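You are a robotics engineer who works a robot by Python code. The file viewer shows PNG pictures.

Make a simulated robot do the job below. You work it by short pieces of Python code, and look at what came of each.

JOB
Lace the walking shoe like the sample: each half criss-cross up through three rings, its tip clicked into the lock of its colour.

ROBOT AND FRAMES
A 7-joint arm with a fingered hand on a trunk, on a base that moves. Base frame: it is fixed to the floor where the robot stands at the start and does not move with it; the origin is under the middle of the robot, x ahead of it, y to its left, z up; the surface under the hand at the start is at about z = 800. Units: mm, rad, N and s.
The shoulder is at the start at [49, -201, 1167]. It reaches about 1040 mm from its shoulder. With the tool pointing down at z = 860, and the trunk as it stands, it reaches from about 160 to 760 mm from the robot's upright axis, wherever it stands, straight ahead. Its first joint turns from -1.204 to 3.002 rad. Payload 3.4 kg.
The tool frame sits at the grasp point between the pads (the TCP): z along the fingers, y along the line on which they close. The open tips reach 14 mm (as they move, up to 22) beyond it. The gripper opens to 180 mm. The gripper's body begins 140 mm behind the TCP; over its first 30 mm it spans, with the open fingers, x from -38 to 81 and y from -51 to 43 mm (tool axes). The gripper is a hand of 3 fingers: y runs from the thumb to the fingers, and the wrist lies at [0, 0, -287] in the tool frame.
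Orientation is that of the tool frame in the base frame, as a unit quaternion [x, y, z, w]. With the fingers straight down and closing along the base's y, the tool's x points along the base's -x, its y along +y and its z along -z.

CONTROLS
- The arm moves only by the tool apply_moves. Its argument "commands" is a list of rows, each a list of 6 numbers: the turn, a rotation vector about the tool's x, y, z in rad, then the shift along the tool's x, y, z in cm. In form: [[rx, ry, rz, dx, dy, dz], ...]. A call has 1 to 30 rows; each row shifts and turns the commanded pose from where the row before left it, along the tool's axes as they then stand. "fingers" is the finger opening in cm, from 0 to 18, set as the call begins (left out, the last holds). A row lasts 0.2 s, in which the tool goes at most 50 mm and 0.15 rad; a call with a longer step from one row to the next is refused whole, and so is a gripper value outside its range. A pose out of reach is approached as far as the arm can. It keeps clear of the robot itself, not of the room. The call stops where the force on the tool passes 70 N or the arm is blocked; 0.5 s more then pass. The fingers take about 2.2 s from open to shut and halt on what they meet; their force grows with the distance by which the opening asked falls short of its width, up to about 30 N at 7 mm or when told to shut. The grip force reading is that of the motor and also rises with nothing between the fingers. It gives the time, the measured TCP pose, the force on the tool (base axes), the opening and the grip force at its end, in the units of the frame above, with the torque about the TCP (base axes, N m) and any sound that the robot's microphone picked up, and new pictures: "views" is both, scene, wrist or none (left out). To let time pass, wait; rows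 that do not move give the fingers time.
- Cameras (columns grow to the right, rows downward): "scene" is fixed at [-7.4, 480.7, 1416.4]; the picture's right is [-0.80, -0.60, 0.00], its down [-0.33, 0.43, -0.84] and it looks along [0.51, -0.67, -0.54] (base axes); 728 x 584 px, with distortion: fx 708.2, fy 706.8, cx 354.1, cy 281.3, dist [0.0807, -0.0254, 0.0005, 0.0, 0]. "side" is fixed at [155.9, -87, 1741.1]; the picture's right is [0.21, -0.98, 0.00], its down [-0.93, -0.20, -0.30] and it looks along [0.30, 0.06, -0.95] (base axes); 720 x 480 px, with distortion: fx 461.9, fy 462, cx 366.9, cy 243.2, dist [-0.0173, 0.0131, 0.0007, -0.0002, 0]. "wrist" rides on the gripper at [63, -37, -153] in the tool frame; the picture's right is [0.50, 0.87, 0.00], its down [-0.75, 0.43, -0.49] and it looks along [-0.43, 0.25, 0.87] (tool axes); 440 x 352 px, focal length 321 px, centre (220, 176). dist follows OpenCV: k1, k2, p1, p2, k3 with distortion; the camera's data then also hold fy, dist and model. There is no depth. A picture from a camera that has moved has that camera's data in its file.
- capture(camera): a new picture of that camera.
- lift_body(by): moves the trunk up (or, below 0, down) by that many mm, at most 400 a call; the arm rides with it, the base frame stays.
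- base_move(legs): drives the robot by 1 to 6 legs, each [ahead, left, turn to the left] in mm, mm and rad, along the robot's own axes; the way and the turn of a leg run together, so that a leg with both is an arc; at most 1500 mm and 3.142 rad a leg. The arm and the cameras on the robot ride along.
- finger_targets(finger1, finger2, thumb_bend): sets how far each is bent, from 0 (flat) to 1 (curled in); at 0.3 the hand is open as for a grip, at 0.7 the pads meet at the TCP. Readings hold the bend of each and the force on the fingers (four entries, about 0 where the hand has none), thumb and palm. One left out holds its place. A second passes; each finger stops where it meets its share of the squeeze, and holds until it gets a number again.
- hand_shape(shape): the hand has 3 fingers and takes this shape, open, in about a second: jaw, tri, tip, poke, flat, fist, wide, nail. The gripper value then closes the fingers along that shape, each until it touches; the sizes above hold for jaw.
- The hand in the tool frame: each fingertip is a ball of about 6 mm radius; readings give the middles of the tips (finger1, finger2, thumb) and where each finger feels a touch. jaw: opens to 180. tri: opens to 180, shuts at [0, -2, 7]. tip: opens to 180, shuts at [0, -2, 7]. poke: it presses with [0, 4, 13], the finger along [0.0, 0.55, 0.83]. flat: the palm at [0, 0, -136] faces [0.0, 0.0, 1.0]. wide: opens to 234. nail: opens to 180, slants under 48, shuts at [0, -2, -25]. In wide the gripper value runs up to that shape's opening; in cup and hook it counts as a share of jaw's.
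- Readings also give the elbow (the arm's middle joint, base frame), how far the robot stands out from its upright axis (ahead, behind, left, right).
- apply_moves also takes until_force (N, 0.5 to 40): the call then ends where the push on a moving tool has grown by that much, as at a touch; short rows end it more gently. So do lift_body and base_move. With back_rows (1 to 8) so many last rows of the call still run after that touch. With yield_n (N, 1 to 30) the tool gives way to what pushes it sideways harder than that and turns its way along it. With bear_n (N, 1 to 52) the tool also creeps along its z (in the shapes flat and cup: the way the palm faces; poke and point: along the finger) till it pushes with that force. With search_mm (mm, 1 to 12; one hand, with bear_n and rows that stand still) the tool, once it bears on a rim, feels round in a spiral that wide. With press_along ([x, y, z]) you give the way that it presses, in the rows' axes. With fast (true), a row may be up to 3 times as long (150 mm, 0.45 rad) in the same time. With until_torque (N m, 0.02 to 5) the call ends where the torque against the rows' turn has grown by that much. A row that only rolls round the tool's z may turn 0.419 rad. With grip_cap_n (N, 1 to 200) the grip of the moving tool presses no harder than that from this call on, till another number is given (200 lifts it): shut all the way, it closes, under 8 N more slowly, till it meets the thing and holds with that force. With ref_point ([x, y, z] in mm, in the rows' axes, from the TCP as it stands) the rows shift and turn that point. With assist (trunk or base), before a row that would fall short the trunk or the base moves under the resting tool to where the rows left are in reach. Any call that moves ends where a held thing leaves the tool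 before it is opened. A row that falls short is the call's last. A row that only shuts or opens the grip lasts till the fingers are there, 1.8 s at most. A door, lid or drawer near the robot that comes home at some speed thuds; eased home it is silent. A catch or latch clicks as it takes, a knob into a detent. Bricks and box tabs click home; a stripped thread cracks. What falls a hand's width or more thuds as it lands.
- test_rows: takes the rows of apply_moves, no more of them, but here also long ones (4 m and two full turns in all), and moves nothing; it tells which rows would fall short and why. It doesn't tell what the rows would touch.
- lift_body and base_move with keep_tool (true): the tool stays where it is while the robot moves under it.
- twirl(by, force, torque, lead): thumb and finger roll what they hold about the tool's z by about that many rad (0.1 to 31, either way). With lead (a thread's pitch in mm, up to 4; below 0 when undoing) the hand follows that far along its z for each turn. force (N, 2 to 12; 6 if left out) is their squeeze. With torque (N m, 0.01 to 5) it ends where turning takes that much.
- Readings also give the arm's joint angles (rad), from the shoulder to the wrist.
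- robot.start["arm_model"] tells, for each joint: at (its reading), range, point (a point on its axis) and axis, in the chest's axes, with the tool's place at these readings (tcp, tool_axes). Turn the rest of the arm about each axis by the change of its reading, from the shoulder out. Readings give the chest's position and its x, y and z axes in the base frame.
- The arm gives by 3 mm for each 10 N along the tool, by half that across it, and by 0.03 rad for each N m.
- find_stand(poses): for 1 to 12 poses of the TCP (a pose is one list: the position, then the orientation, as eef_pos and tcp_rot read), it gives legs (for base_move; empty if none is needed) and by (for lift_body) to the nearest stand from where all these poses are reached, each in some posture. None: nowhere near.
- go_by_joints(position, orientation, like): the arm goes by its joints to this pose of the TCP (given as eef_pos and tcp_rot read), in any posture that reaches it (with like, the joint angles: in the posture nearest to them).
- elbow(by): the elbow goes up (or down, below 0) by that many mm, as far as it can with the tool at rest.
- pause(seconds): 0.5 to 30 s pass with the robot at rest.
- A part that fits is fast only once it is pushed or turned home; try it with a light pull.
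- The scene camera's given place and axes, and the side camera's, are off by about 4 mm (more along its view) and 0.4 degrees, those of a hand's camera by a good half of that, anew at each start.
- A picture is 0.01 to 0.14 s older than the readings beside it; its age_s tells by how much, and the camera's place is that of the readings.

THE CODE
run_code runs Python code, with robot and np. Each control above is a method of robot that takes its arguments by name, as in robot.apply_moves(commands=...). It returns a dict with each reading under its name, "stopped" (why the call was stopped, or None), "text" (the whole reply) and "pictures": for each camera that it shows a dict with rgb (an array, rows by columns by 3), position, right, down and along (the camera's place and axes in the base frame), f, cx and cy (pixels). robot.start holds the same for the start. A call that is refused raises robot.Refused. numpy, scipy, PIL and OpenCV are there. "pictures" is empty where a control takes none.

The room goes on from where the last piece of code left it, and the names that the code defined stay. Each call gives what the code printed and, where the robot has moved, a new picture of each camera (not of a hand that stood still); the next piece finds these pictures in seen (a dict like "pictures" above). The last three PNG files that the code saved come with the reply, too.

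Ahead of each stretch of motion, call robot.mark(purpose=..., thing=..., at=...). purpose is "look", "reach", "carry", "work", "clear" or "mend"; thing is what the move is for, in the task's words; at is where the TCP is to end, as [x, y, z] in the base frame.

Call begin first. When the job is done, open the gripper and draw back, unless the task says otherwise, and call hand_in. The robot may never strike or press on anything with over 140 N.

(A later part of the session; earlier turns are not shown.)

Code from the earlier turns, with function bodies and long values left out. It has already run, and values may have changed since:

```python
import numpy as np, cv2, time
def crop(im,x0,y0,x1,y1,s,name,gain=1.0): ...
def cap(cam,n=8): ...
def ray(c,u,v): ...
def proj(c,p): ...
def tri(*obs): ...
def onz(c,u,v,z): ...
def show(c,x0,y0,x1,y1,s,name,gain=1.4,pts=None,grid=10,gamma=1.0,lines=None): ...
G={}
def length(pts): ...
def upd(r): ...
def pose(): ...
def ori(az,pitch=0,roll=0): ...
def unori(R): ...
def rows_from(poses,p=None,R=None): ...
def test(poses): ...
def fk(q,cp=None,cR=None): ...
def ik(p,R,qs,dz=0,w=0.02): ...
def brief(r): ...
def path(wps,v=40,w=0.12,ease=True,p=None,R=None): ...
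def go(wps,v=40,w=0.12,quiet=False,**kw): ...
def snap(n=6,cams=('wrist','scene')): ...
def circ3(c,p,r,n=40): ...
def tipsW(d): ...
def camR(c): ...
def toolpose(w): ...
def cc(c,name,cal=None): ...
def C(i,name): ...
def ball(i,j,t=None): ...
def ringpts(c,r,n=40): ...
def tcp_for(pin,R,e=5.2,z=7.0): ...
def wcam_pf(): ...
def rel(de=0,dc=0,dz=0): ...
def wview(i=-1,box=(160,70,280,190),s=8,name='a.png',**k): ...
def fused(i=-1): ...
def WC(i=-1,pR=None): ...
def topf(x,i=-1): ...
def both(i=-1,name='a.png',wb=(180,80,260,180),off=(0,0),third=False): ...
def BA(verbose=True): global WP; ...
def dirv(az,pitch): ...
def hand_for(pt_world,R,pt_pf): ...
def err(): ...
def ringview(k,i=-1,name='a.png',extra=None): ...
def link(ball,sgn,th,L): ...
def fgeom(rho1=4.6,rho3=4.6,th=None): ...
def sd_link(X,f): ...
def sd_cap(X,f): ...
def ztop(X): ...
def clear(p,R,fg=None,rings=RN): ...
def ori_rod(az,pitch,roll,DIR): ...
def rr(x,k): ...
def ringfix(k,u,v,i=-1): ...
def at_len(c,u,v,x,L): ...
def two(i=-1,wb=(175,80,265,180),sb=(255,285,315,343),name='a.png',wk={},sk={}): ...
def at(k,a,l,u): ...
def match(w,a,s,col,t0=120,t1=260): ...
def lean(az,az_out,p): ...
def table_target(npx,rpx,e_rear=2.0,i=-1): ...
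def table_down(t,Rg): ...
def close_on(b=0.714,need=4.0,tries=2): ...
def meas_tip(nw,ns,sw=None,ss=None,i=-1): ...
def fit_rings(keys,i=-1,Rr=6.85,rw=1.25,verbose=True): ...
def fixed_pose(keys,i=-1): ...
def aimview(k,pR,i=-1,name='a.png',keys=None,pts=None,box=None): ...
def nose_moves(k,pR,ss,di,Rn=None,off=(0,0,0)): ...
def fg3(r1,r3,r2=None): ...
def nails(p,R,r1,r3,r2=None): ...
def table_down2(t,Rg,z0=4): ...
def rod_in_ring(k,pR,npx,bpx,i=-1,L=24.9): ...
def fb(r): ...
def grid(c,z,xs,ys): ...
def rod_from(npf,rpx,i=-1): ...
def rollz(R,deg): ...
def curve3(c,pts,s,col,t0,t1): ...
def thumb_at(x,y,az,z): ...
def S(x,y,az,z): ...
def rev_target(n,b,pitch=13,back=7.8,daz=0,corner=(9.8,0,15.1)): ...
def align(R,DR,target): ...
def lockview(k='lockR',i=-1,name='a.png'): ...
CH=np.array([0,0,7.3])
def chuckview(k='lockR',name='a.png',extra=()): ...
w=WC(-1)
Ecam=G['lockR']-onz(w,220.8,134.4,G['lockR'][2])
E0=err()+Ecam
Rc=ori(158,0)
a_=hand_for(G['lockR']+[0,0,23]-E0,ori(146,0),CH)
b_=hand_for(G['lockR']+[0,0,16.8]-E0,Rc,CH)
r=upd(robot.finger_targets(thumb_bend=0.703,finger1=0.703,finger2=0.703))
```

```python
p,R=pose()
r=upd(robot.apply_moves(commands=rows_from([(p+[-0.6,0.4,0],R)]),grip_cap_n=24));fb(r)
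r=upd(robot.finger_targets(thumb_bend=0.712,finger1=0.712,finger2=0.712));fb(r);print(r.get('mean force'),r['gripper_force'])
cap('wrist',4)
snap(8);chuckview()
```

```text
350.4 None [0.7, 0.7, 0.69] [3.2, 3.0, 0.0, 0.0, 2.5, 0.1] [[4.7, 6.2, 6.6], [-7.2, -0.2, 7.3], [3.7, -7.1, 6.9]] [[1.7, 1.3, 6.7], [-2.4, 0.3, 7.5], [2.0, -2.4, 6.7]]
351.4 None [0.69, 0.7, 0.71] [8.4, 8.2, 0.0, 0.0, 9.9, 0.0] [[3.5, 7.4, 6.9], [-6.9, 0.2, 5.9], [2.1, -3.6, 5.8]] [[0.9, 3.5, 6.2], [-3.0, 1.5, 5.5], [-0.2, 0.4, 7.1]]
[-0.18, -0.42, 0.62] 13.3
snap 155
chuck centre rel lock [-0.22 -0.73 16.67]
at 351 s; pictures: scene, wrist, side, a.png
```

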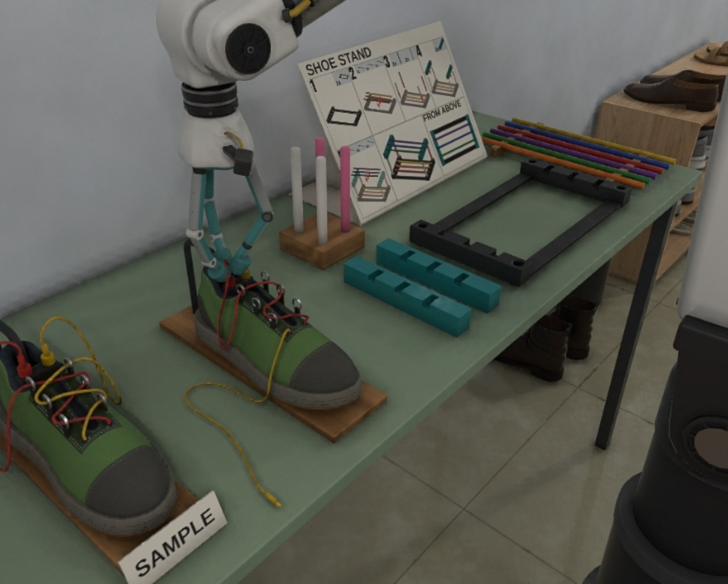

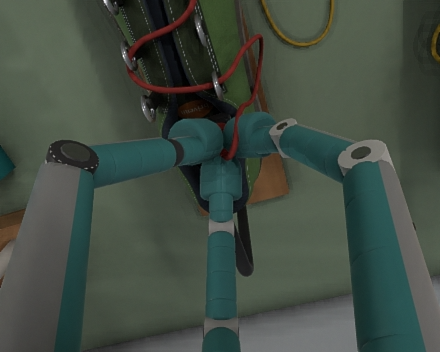

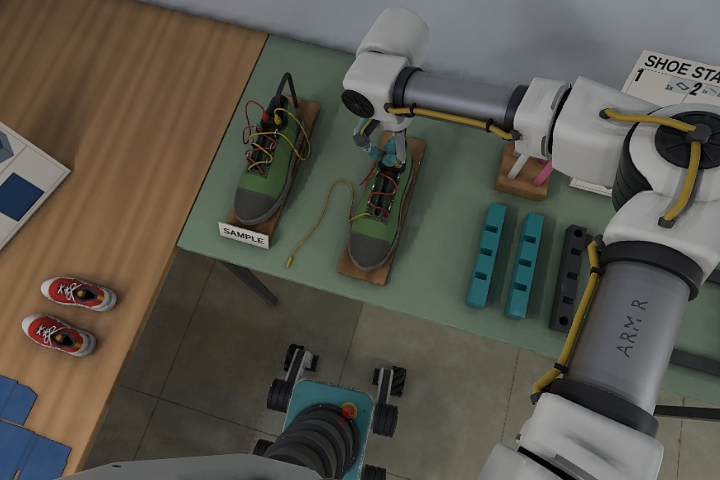

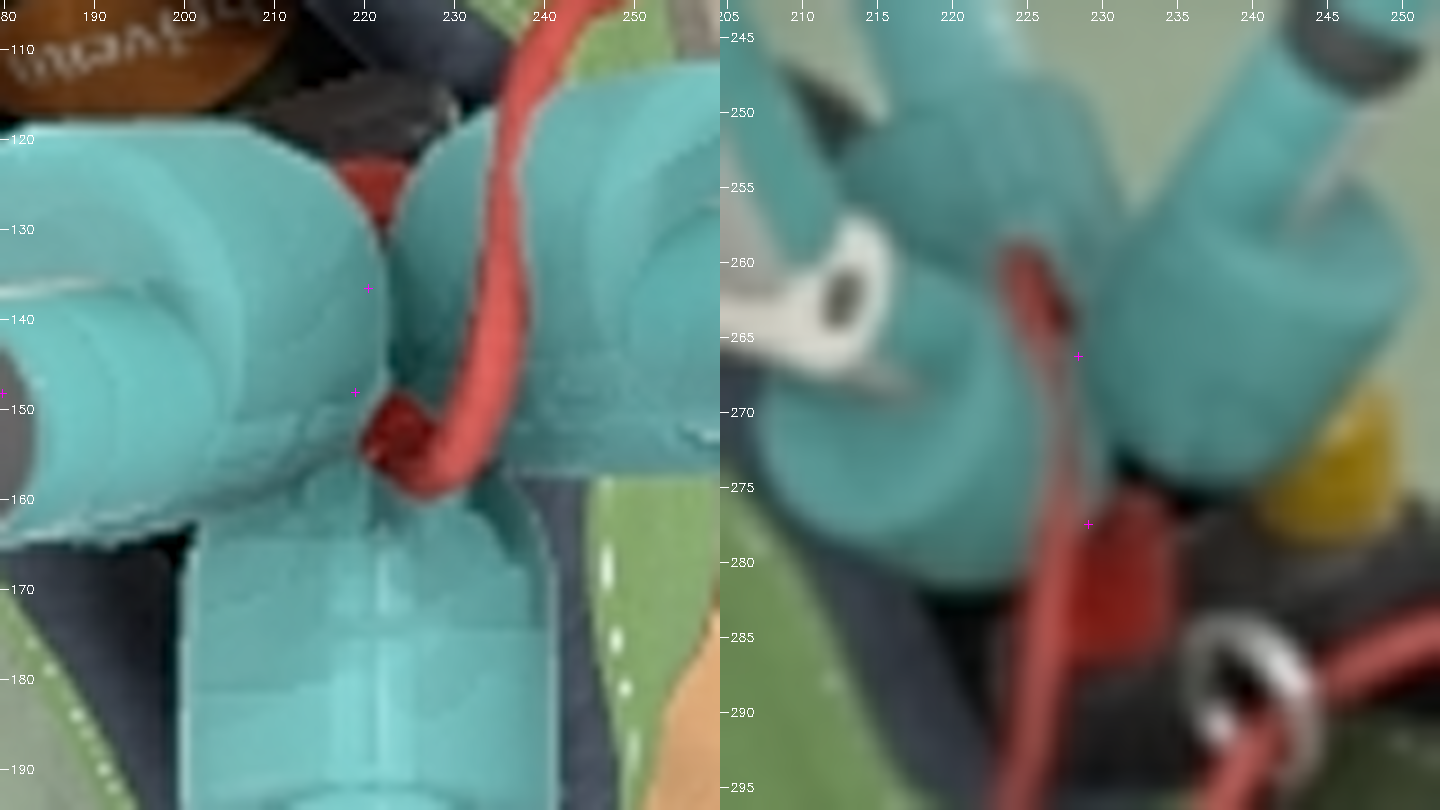

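```python
p,R=pose();t=p+[-0.5,-0.7,0]
robot.mark(purpose='work',thing='red tip into the red lock',at=[float(v) for v in t+[0,0,-7]])
r=upd(robot.apply_moves(commands=rows_from([(t+[0,0,-z],R) for z in (0.7,2,3.5,5,6.5,8)]),until_force=16.0));brief(r);fb(r)
cap('wrist',4)
snap(12);chuckview()
```

```text
t 352.9 stop None pos [581.8 -31.5 944.2] ori [157.95  -0.11  -0.01] F [0.0, -0.7, 6.1] w 0.2 bend [0.69, 0.7, 0.71] ff [9.4, 9.7, 0.0, 0.0, 11.0, 0.1]
   tips [[7.0, 3.7, 7.2], [-5.0, 3.7, 6.1], [0.0, -4.2, 5.8]] q [ 1.6   0.38 -1.96  1.66  1.55 -1.19  0.61]
    touch: [[2.2, 3.1, 6.0], [-1.5, 3.4, 5.8], [0.3, -1.3, 7.5]] | joints allow a turn about the tool's z of: [2.269, -3.491]
352.9 None [0.69, 0.7, 0.71] [9.4, 9.7, 0.0, 0.0, 11.0, 0.1] [[4.2, 6.7, 7.2], [-6.2, 0.7, 6.1], [2.1, -3.6, 5.8]] [[0.4, 3.8, 6.0], [-3.0, 2.2, 5.8], [0.9, -1.0, 7.5]]
snap 156
chuck centre rel lock [-2.4   0.54 12.37]
at 353 s; pictures: scene, wrist, side, a.png
```

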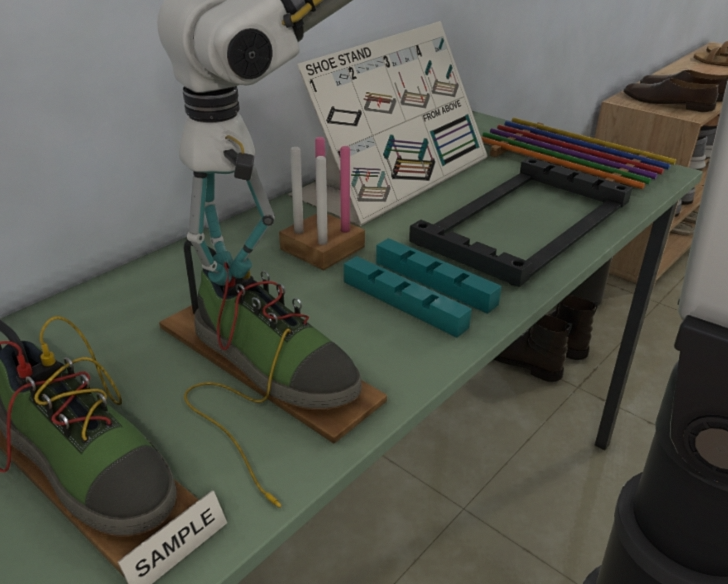

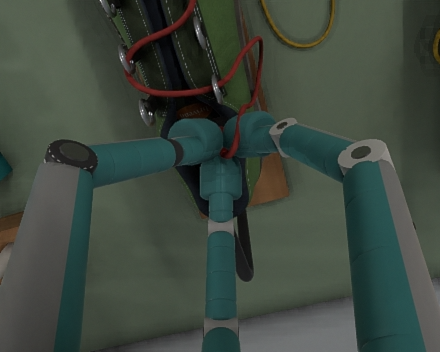

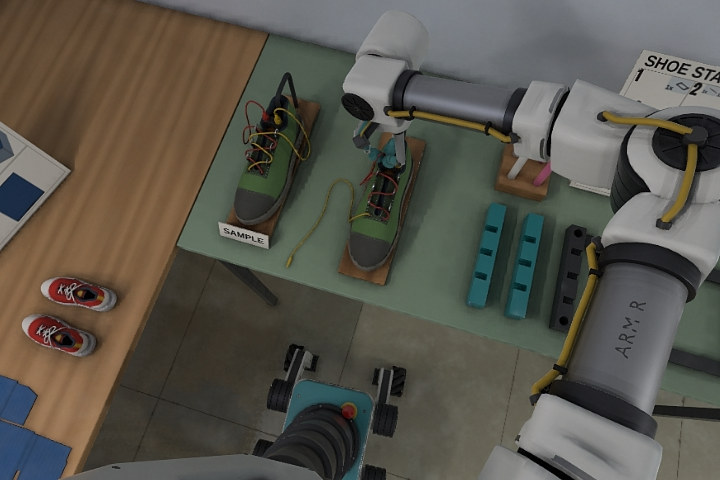

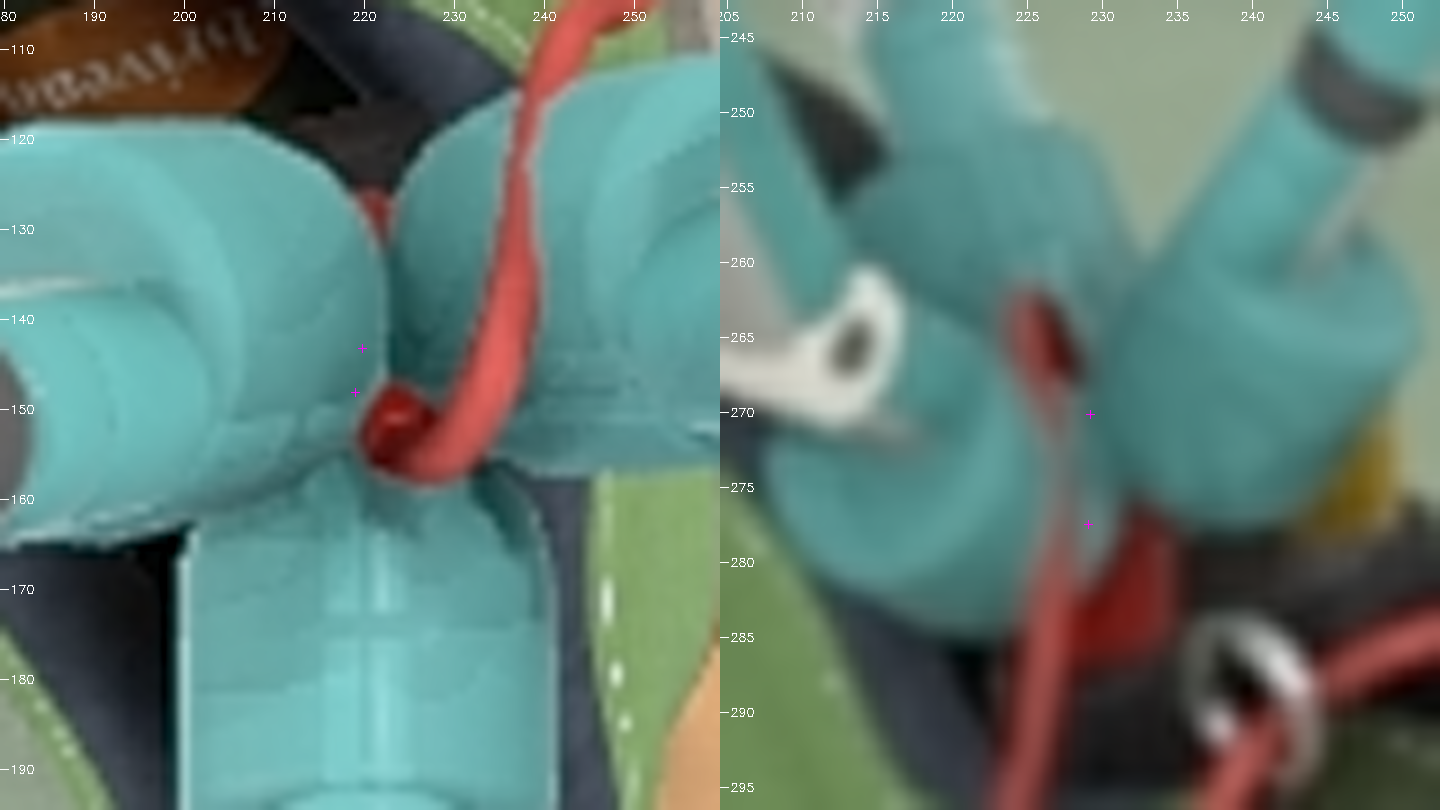

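```python
p,R=pose();t=p+[0.3,-0.4,0]
r=upd(robot.apply_moves(commands=rows_from([(t+[0,0,-z],R) for z in (1,2,3,4)]),until_force=10.0));brief(r);fb(r)
cap('wrist',4)
snap(12);chuckview()
```

```text
t 354.1 stop None pos [583.2 -31.3 937.9] ori [157.95  -0.11  -0.01] F [-0.3, -0.6, 6.6] w 0.2 bend [0.69, 0.7, 0.71] ff [9.4, 9.2, 0.1, 0.0, 11.6, 0.1]
   tips [[7.0, 3.7, 7.2], [-5.0, 3.7, 6.1], [0.0, -5.1, 6.5]] q [ 1.59  0.38 -1.96  1.65  1.55 -1.19  0.61]
    touch: [[3.3, 3.1, 6.7], [-1.9, 1.8, 6.1], [0.8, -0.7, 7.3]] | joints allow a turn about the tool's z of: [2.269, -3.491] | heard: snap
354.1 None [0.69, 0.7, 0.71] [9.4, 9.2, 0.1, 0.0, 11.6, 0.1] [[4.2, 6.7, 7.2], [-6.2, 0.7, 6.1], [2.6, -4.4, 6.5]] [[1.3, 4.3, 6.7], [-2.5, 0.6, 6.1], [1.0, -0.2, 7.3]]
snap 157
chuck centre rel lock [-1.31  0.15  7.54]
at 354 s; pictures: scene, wrist, side, a.png
```

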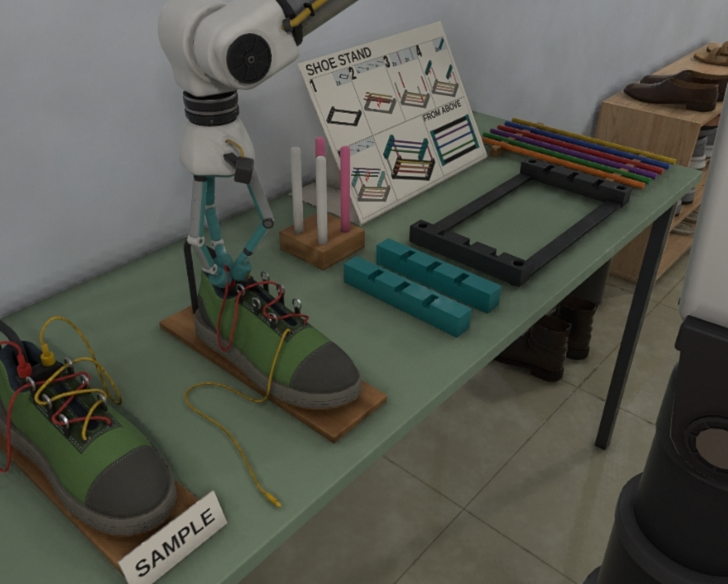

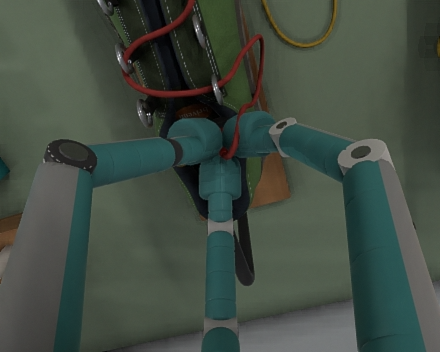

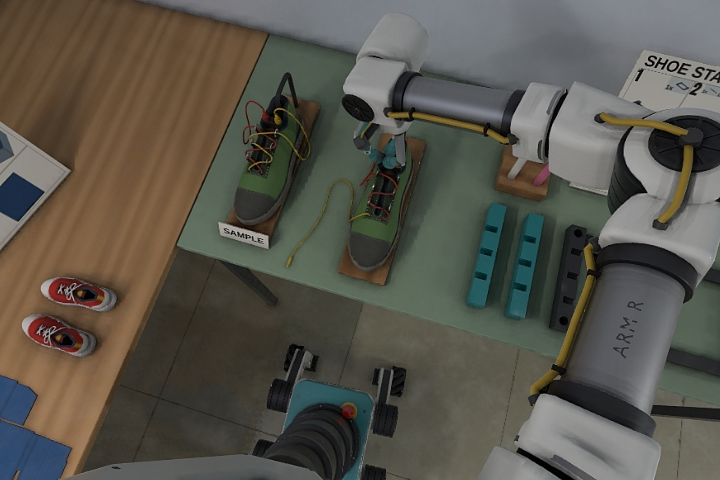

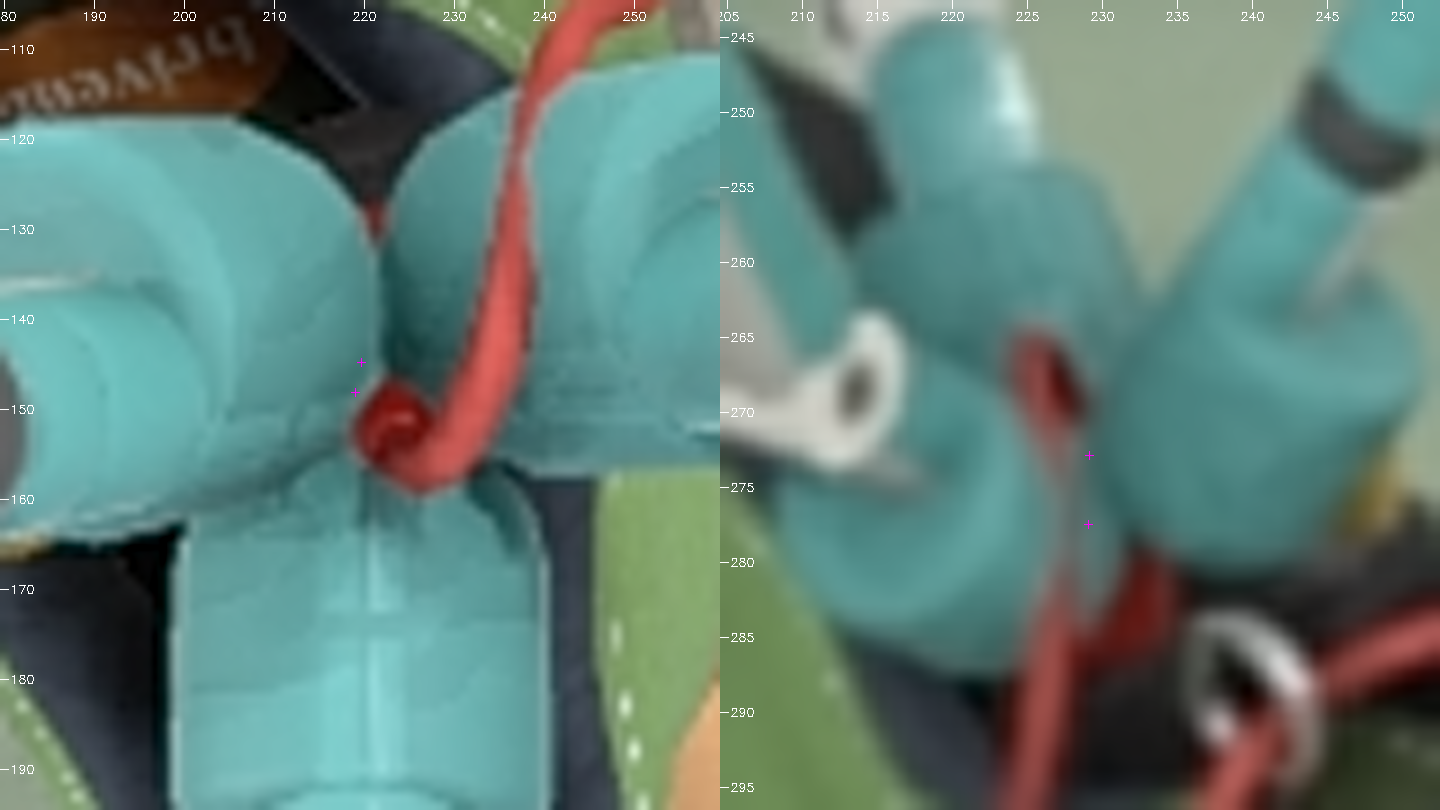

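```python
p,R=pose()
robot.mark(purpose='work',thing='red tip in its lock, light pull',at=[float(v) for v in p+[0,0,4]])
r=upd(robot.apply_moves(commands=rows_from([(p+[0,0,z],R) for z in (1,2,3,4,5)]+[(p+[0,0,5],R)]*2)));brief(r);fb(r)
cap('wrist',4)
snap(12);chuckview()
```

```text
t 355.5 stop None pos [584.1 -33.2 939. ] ori [157.95  -0.24   0.1 ] F [-1.2, 0.7, -0.1] w 0.2 bend [0.69, 0.7, 0.71] ff [9.6, 8.3, 0.1, 0.1, 10.3, 0.0]
   tips [[7.0, 3.7, 7.2], [-5.0, 3.7, 6.1], [0.0, -5.1, 6.5]] q [ 1.59  0.38 -1.96  1.65  1.55 -1.19  0.61]
    mean force: [-0.74, 0.03, 0.31] | touch: [[3.3, 2.8, 5.6], [-2.3, 2.0, 6.0], [1.0, -1.2, 7.0]] | joints allow a turn about the tool's z of: [2.269, -3.491]
355.5 None [0.69, 0.7, 0.71] [9.6, 8.3, 0.1, 0.1, 10.3, 0.0] [[4.2, 6.7, 7.2], [-6.2, 0.7, 6.1], [2.6, -4.4, 6.5]] [[1.5, 4.1, 5.6], [-3.0, 0.6, 6.0], [1.5, -0.5, 7.0]]
snap 158
chuck centre rel lock [-0.39 -1.66  8.04]
at 356 s; pictures: scene, wrist, side, a.png
```

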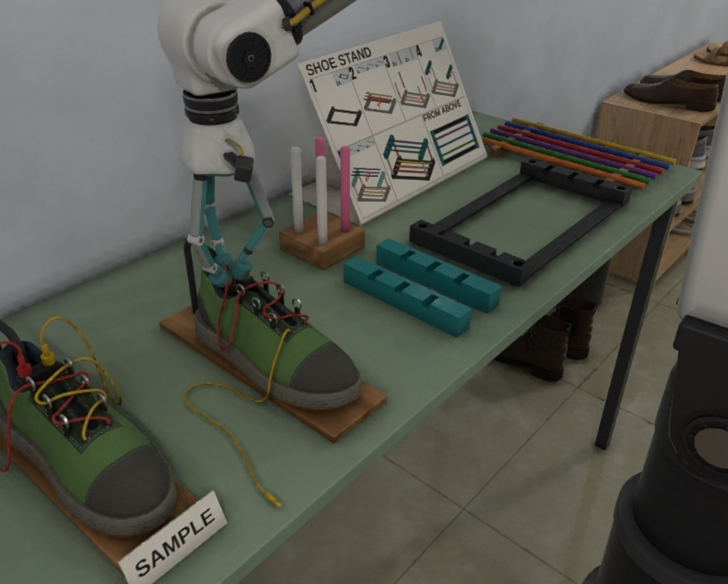

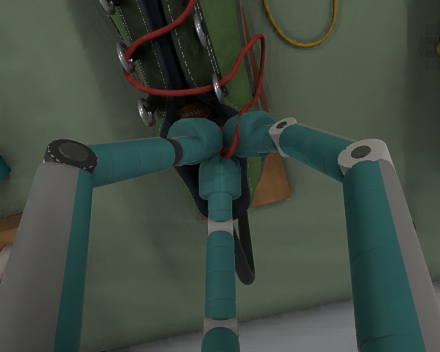

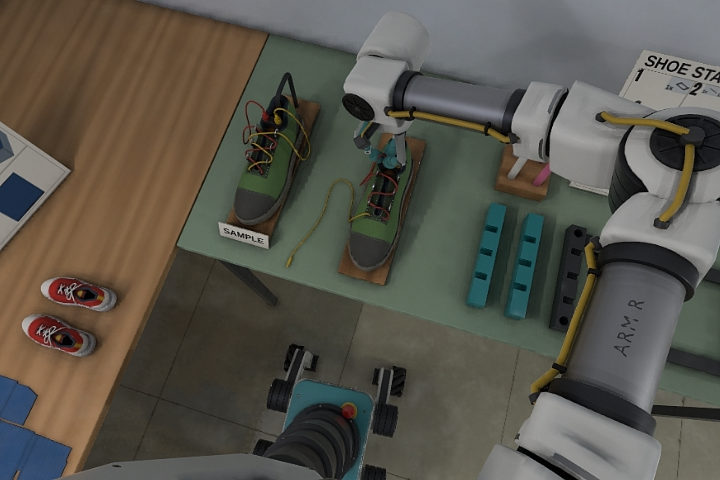

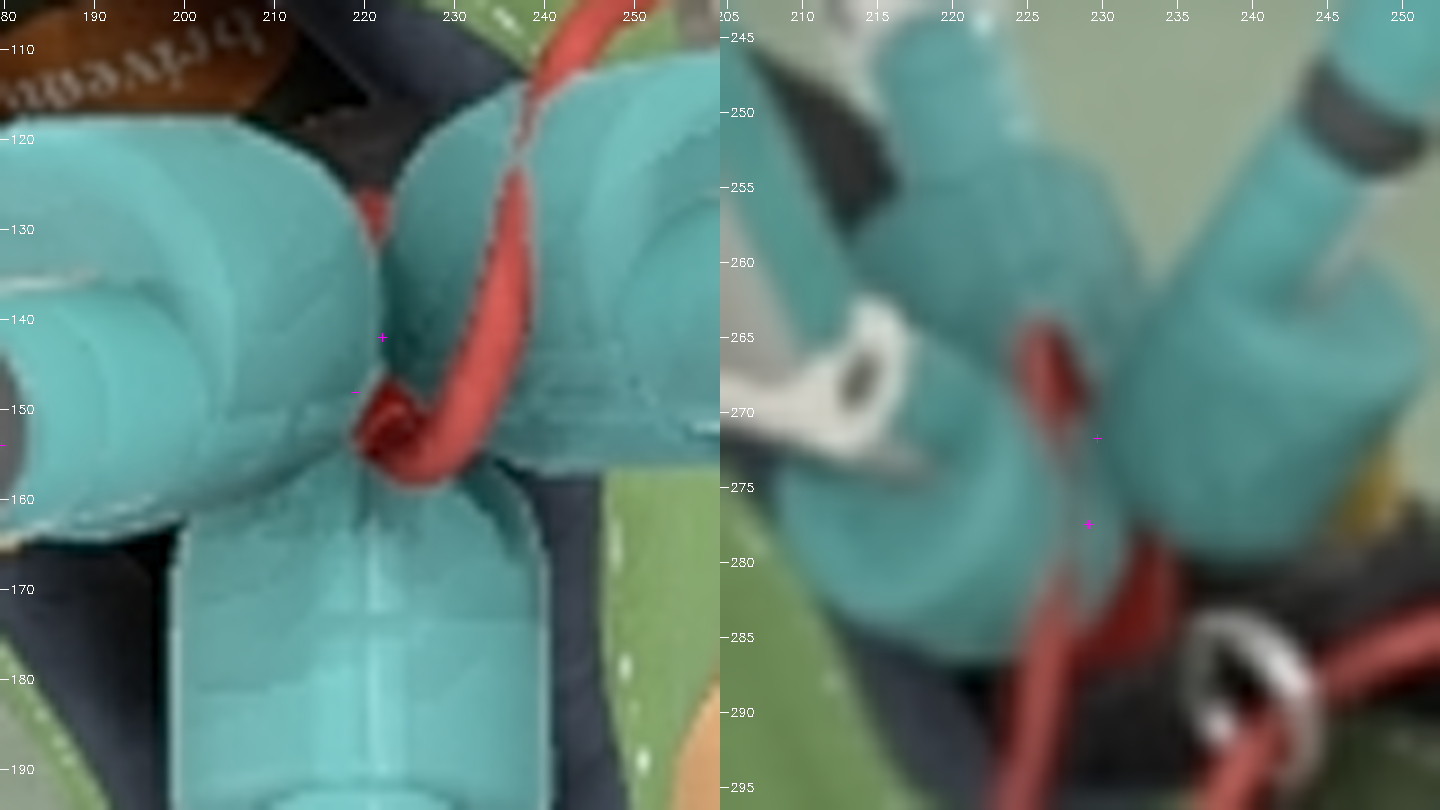

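```python
p,R=pose()
r=upd(robot.apply_moves(commands=rows_from([(p+[-0.3,0,z],R) for z in (1.2,2.5)]+[(p+[-0.3,0,2.5],R)]*2)));brief(r);fb(r)
snap(12);chuckview()
```

```text
t 357.1 stop None pos [584.9 -32.6 943. ] ori [157.95  -0.24   0.1 ] F [-0.4, -1.2, 0.3] w 0.2 bend [0.69, 0.7, 0.71] ff [8.7, 8.0, 0.0, 0.0, 9.9, 0.0]
   tips [[7.0, 3.7, 7.2], [-5.9, 3.7, 5.7], [0.0, -5.1, 6.5]] q [ 1.59  0.38 -1.95  1.66  1.55 -1.2   0.61]
    mean force: [-0.26, -0.92, -0.08] | touch: [[2.6, 3.2, 6.0], [-2.0, 2.5, 5.7], [1.2, -1.1, 7.0]] | joints allow a turn about the tool's z of: [2.269, -3.491]
357.1 None [0.69, 0.7, 0.71] [8.7, 8.0, 0.0, 0.0, 9.9, 0.0] [[4.2, 6.7, 7.2], [-7.0, 0.3, 5.7], [2.6, -4.4, 6.5]] [[0.7, 4.1, 6.0], [-3.0, 1.2, 5.7], [1.6, -0.4, 7.0]]
snap 159
chuck centre rel lock [-0.51 -0.79 11.88]
at 357 s; pictures: scene, wrist, side, a.png
```

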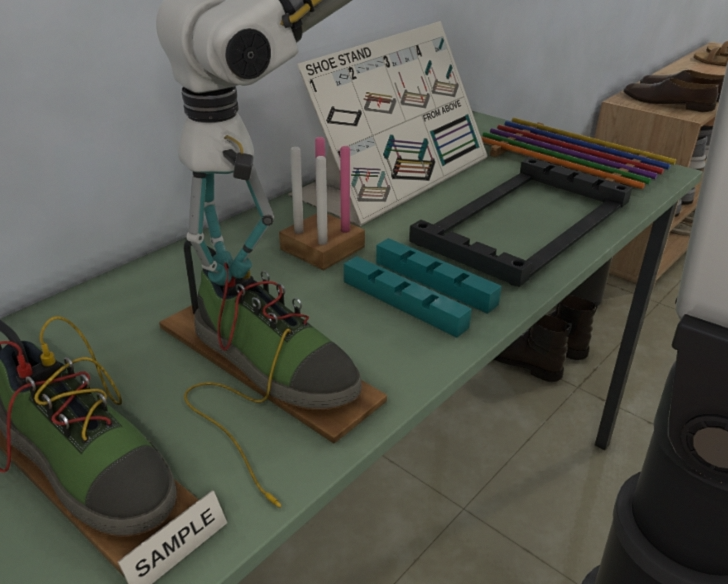

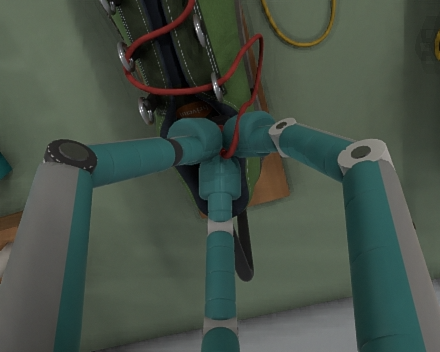

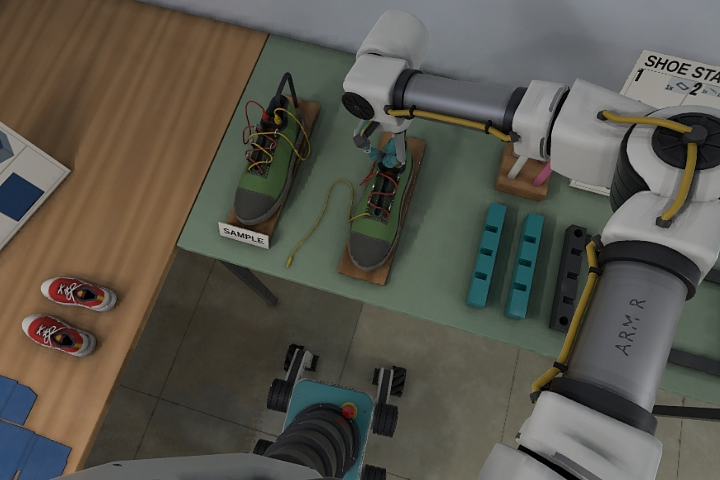

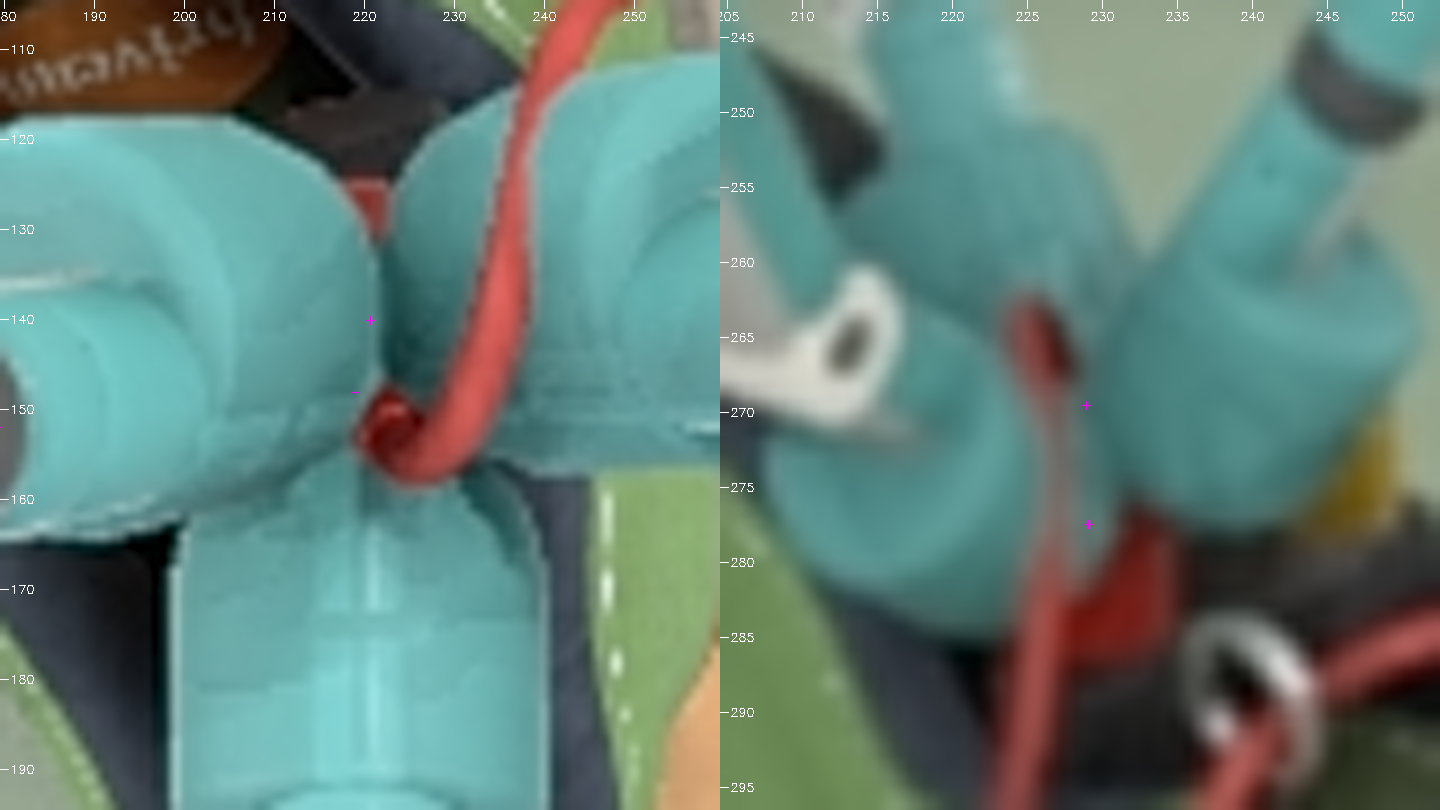

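```python
p,R=pose()
r=upd(robot.apply_moves(commands=rows_from([(p+[0,0,z],R) for z in (1,2,3,4)]+[(p+[0,0,4],R)]*2),until_force=3.0));brief(r);fb(r)
snap(12);chuckview()
```

```text
t 359.2 stop None pos [583.6 -32.4 948.2] ori [157.95  -0.24   0.1 ] F [-0.2, -0.2, 0.7] w 0.2 bend [0.69, 0.7, 0.71] ff [9.7, 8.4, 0.0, 0.0, 10.0, 0.0]
   tips [[7.0, 3.7, 7.2], [-5.9, 3.7, 5.7], [-0.1, -4.0, 5.6]] q [ 1.6   0.39 -1.95  1.66  1.56 -1.21  0.61]
    mean force: [-0.32, 0.02, -0.08] | touch: [[2.8, 2.8, 5.8], [-2.5, 1.7, 6.3], [1.8, -0.7, 6.4]] | joints allow a turn about the tool's z of: [2.269, -3.491] | heard: pop
359.2 None [0.69, 0.7, 0.71] [9.7, 8.4, 0.0, 0.0, 10.0, 0.0] [[4.2, 6.7, 7.2], [-7.0, 0.3, 5.7], [1.9, -3.5, 5.6]] [[1.0, 3.8, 5.8], [-3.0, 0.2, 6.3], [1.9, 0.3, 6.4]]
snap 160
chuck centre rel lock [-1.2  -0.94 17.06]
at 359 s; pictures: scene, wrist, side, a.png
```

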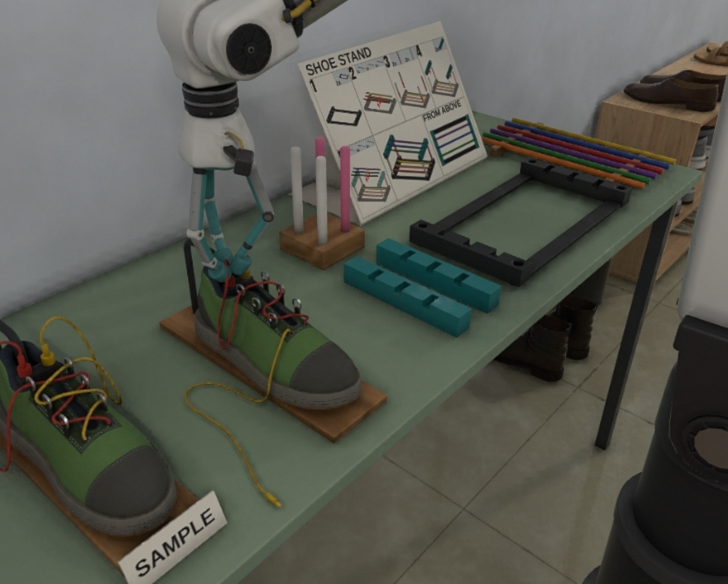

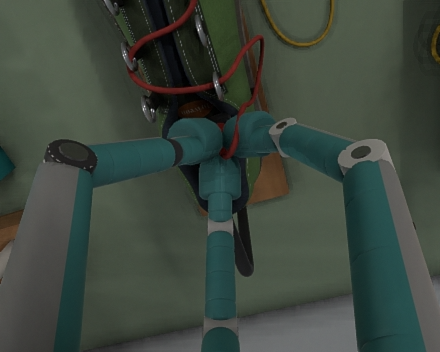

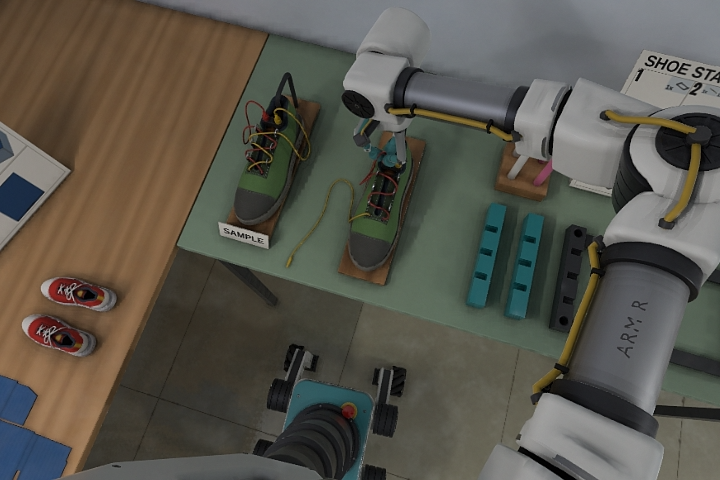

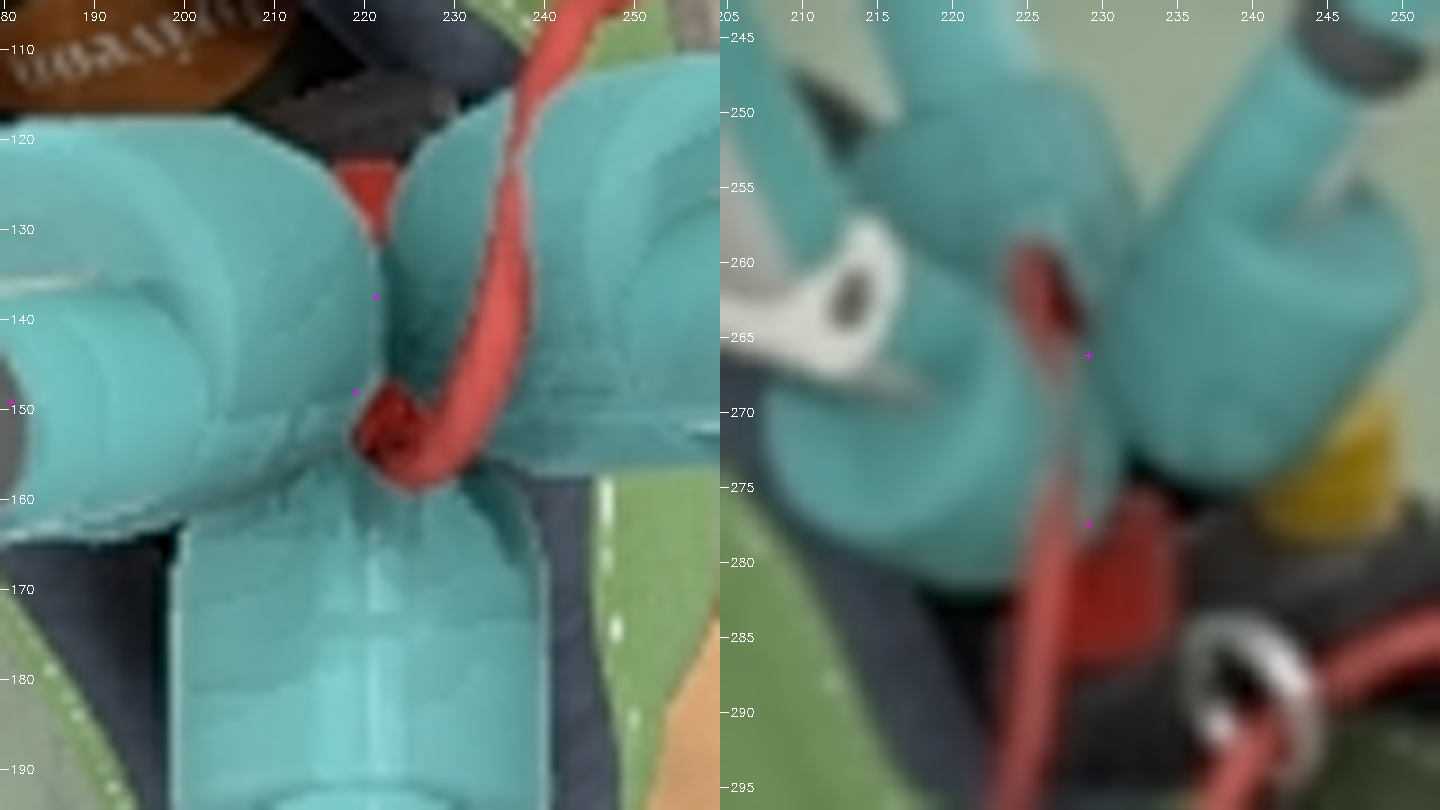

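```python
p,R=pose()
robot.mark(purpose='mend',thing='red tip, lift clear and press home again',at=[float(v) for v in p+[0,0,-10]])
r=upd(robot.apply_moves(commands=rows_from([(p+[0.2,0.2,z],R) for z in (2,4,4.5)])));brief(r);fb(r)
snap(12);chuckview()
s=C(-1,'scene')
show(s,218,266,244,290,28,'b.png',2.6,gamma=.8,grid=5,pts=proj(s,np.array([G['lockR']+[0,0,z] for z in (0,3,6)])));
```

```text
t 360.1 stop None pos [583.5 -32.4 951.6] ori [157.95  -0.24   0.1 ] F [0.0, -0.6, -0.1] w 0.2 bend [0.69, 0.7, 0.71] ff [9.5, 8.4, 0.1, 0.0, 9.9, 0.0]
   tips [[7.0, 3.7, 7.2], [-5.9, 3.7, 5.7], [-0.1, -4.0, 5.6]] q [ 1.6   0.39 -1.94  1.67  1.56 -1.21  0.61]
    touch: [[3.4, 2.4, 5.7], [-1.5, 1.7, 6.4], [0.8, -0.8, 5.6]] | joints allow a turn about the tool's z of: [2.618, -3.491]
360.1 None [0.69, 0.7, 0.71] [9.5, 8.4, 0.1, 0.0, 9.9, 0.0] [[4.2, 6.7, 7.2], [-7.0, 0.3, 5.7], [1.9, -3.5, 5.6]] [[1.7, 3.8, 5.7], [-2.1, 0.7, 6.4], [1.1, -0.3, 5.6]]
snap 161
chuck centre rel lock [-1.79  0.27 20.  ]
at 360 s; pictures: scene, wrist, side, a.png, b.png
```

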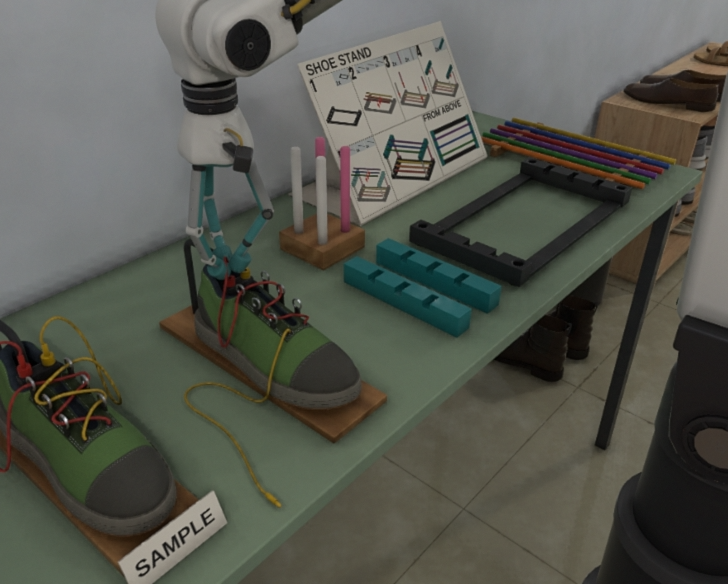

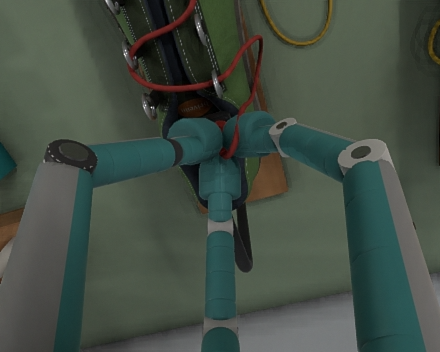

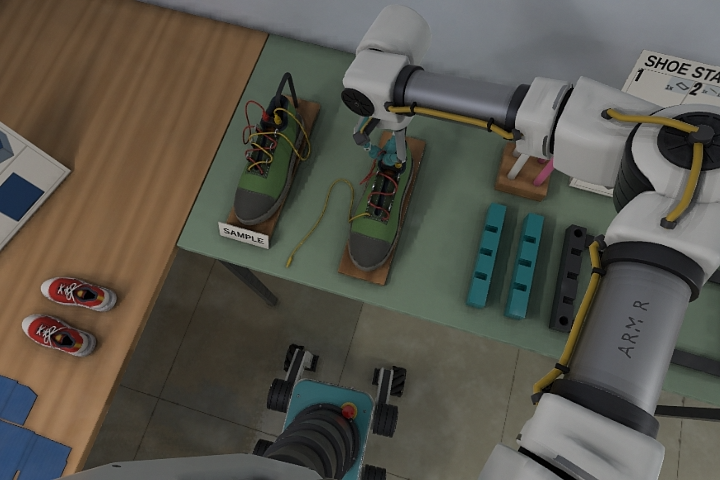

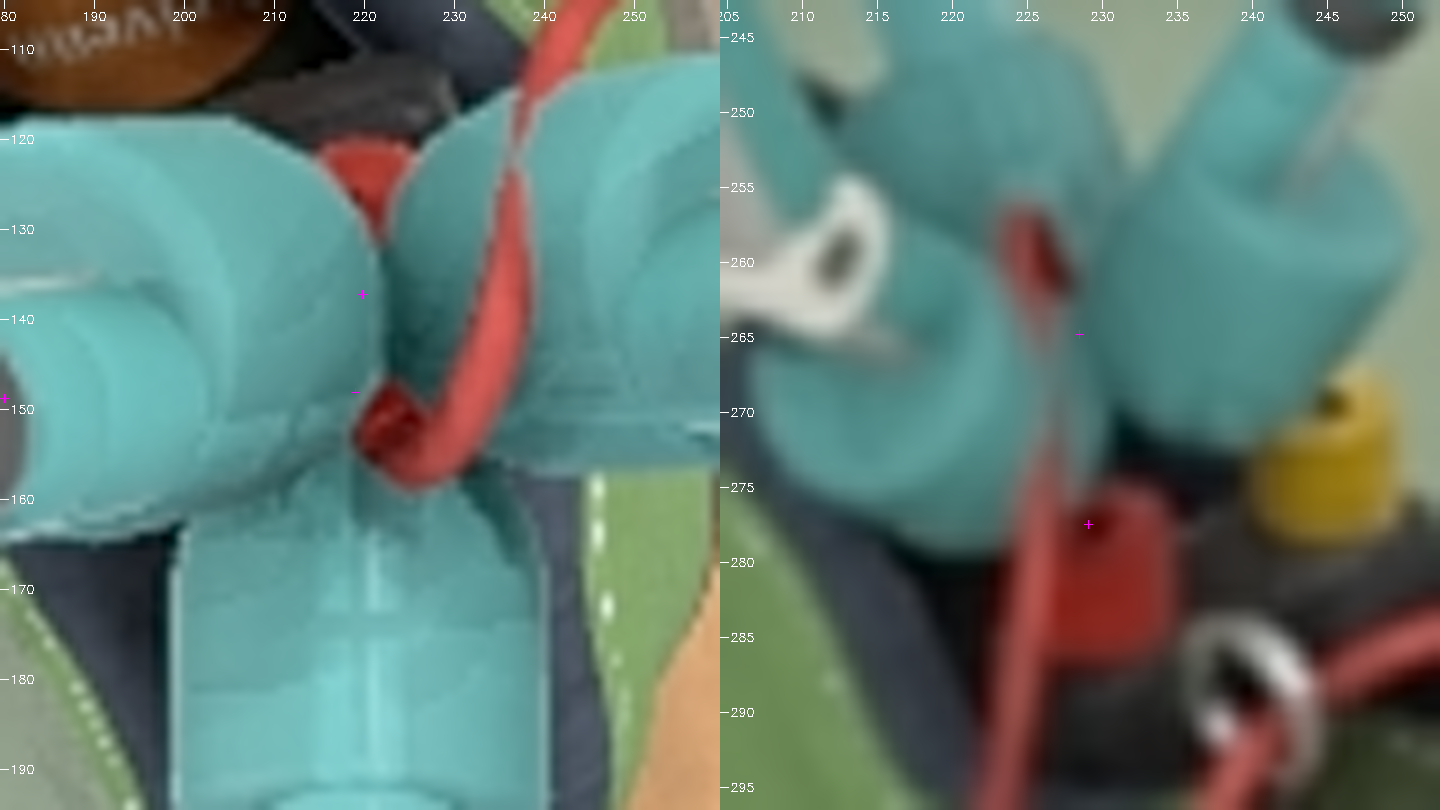

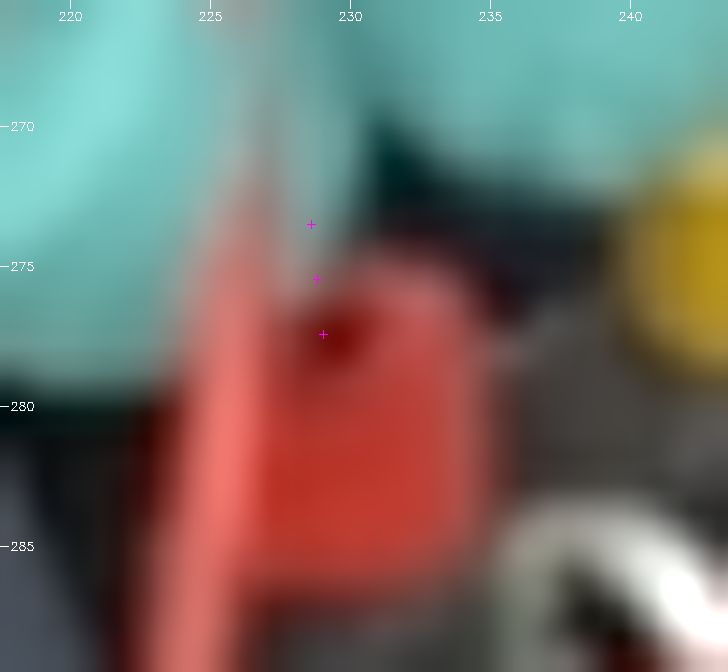

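```python
import inspect
print(pose())
print(G.keys())
```

```text
(array([583.5, -32.4, 951.6]), array([[-0.61,  0.79, -0.  ],
       [ 0.79,  0.61, -0.  ],
       [ 0.  , -0.  , -1.  ]]))
dict_keys(['lockR', 'lockY', 'L3', 'L2', 'L1', 'R3', 'R2', 'R1', 'rootY', 'rootR', 'Ytip', 'Yback', 'Ystep', 'Rtip', 'Rback'])
at 360 s; pictures: none, as the robot has not moved
```

```python
snap(8)
chuckview('lockR')
s=C(-1,'scene'); show(s,0,0,728,584,1.5,'b.png')
```

```text
snap 162
chuck centre rel lock [-1.79  0.27 20.  ]
at 360 s; pictures: a.png, b.png
```

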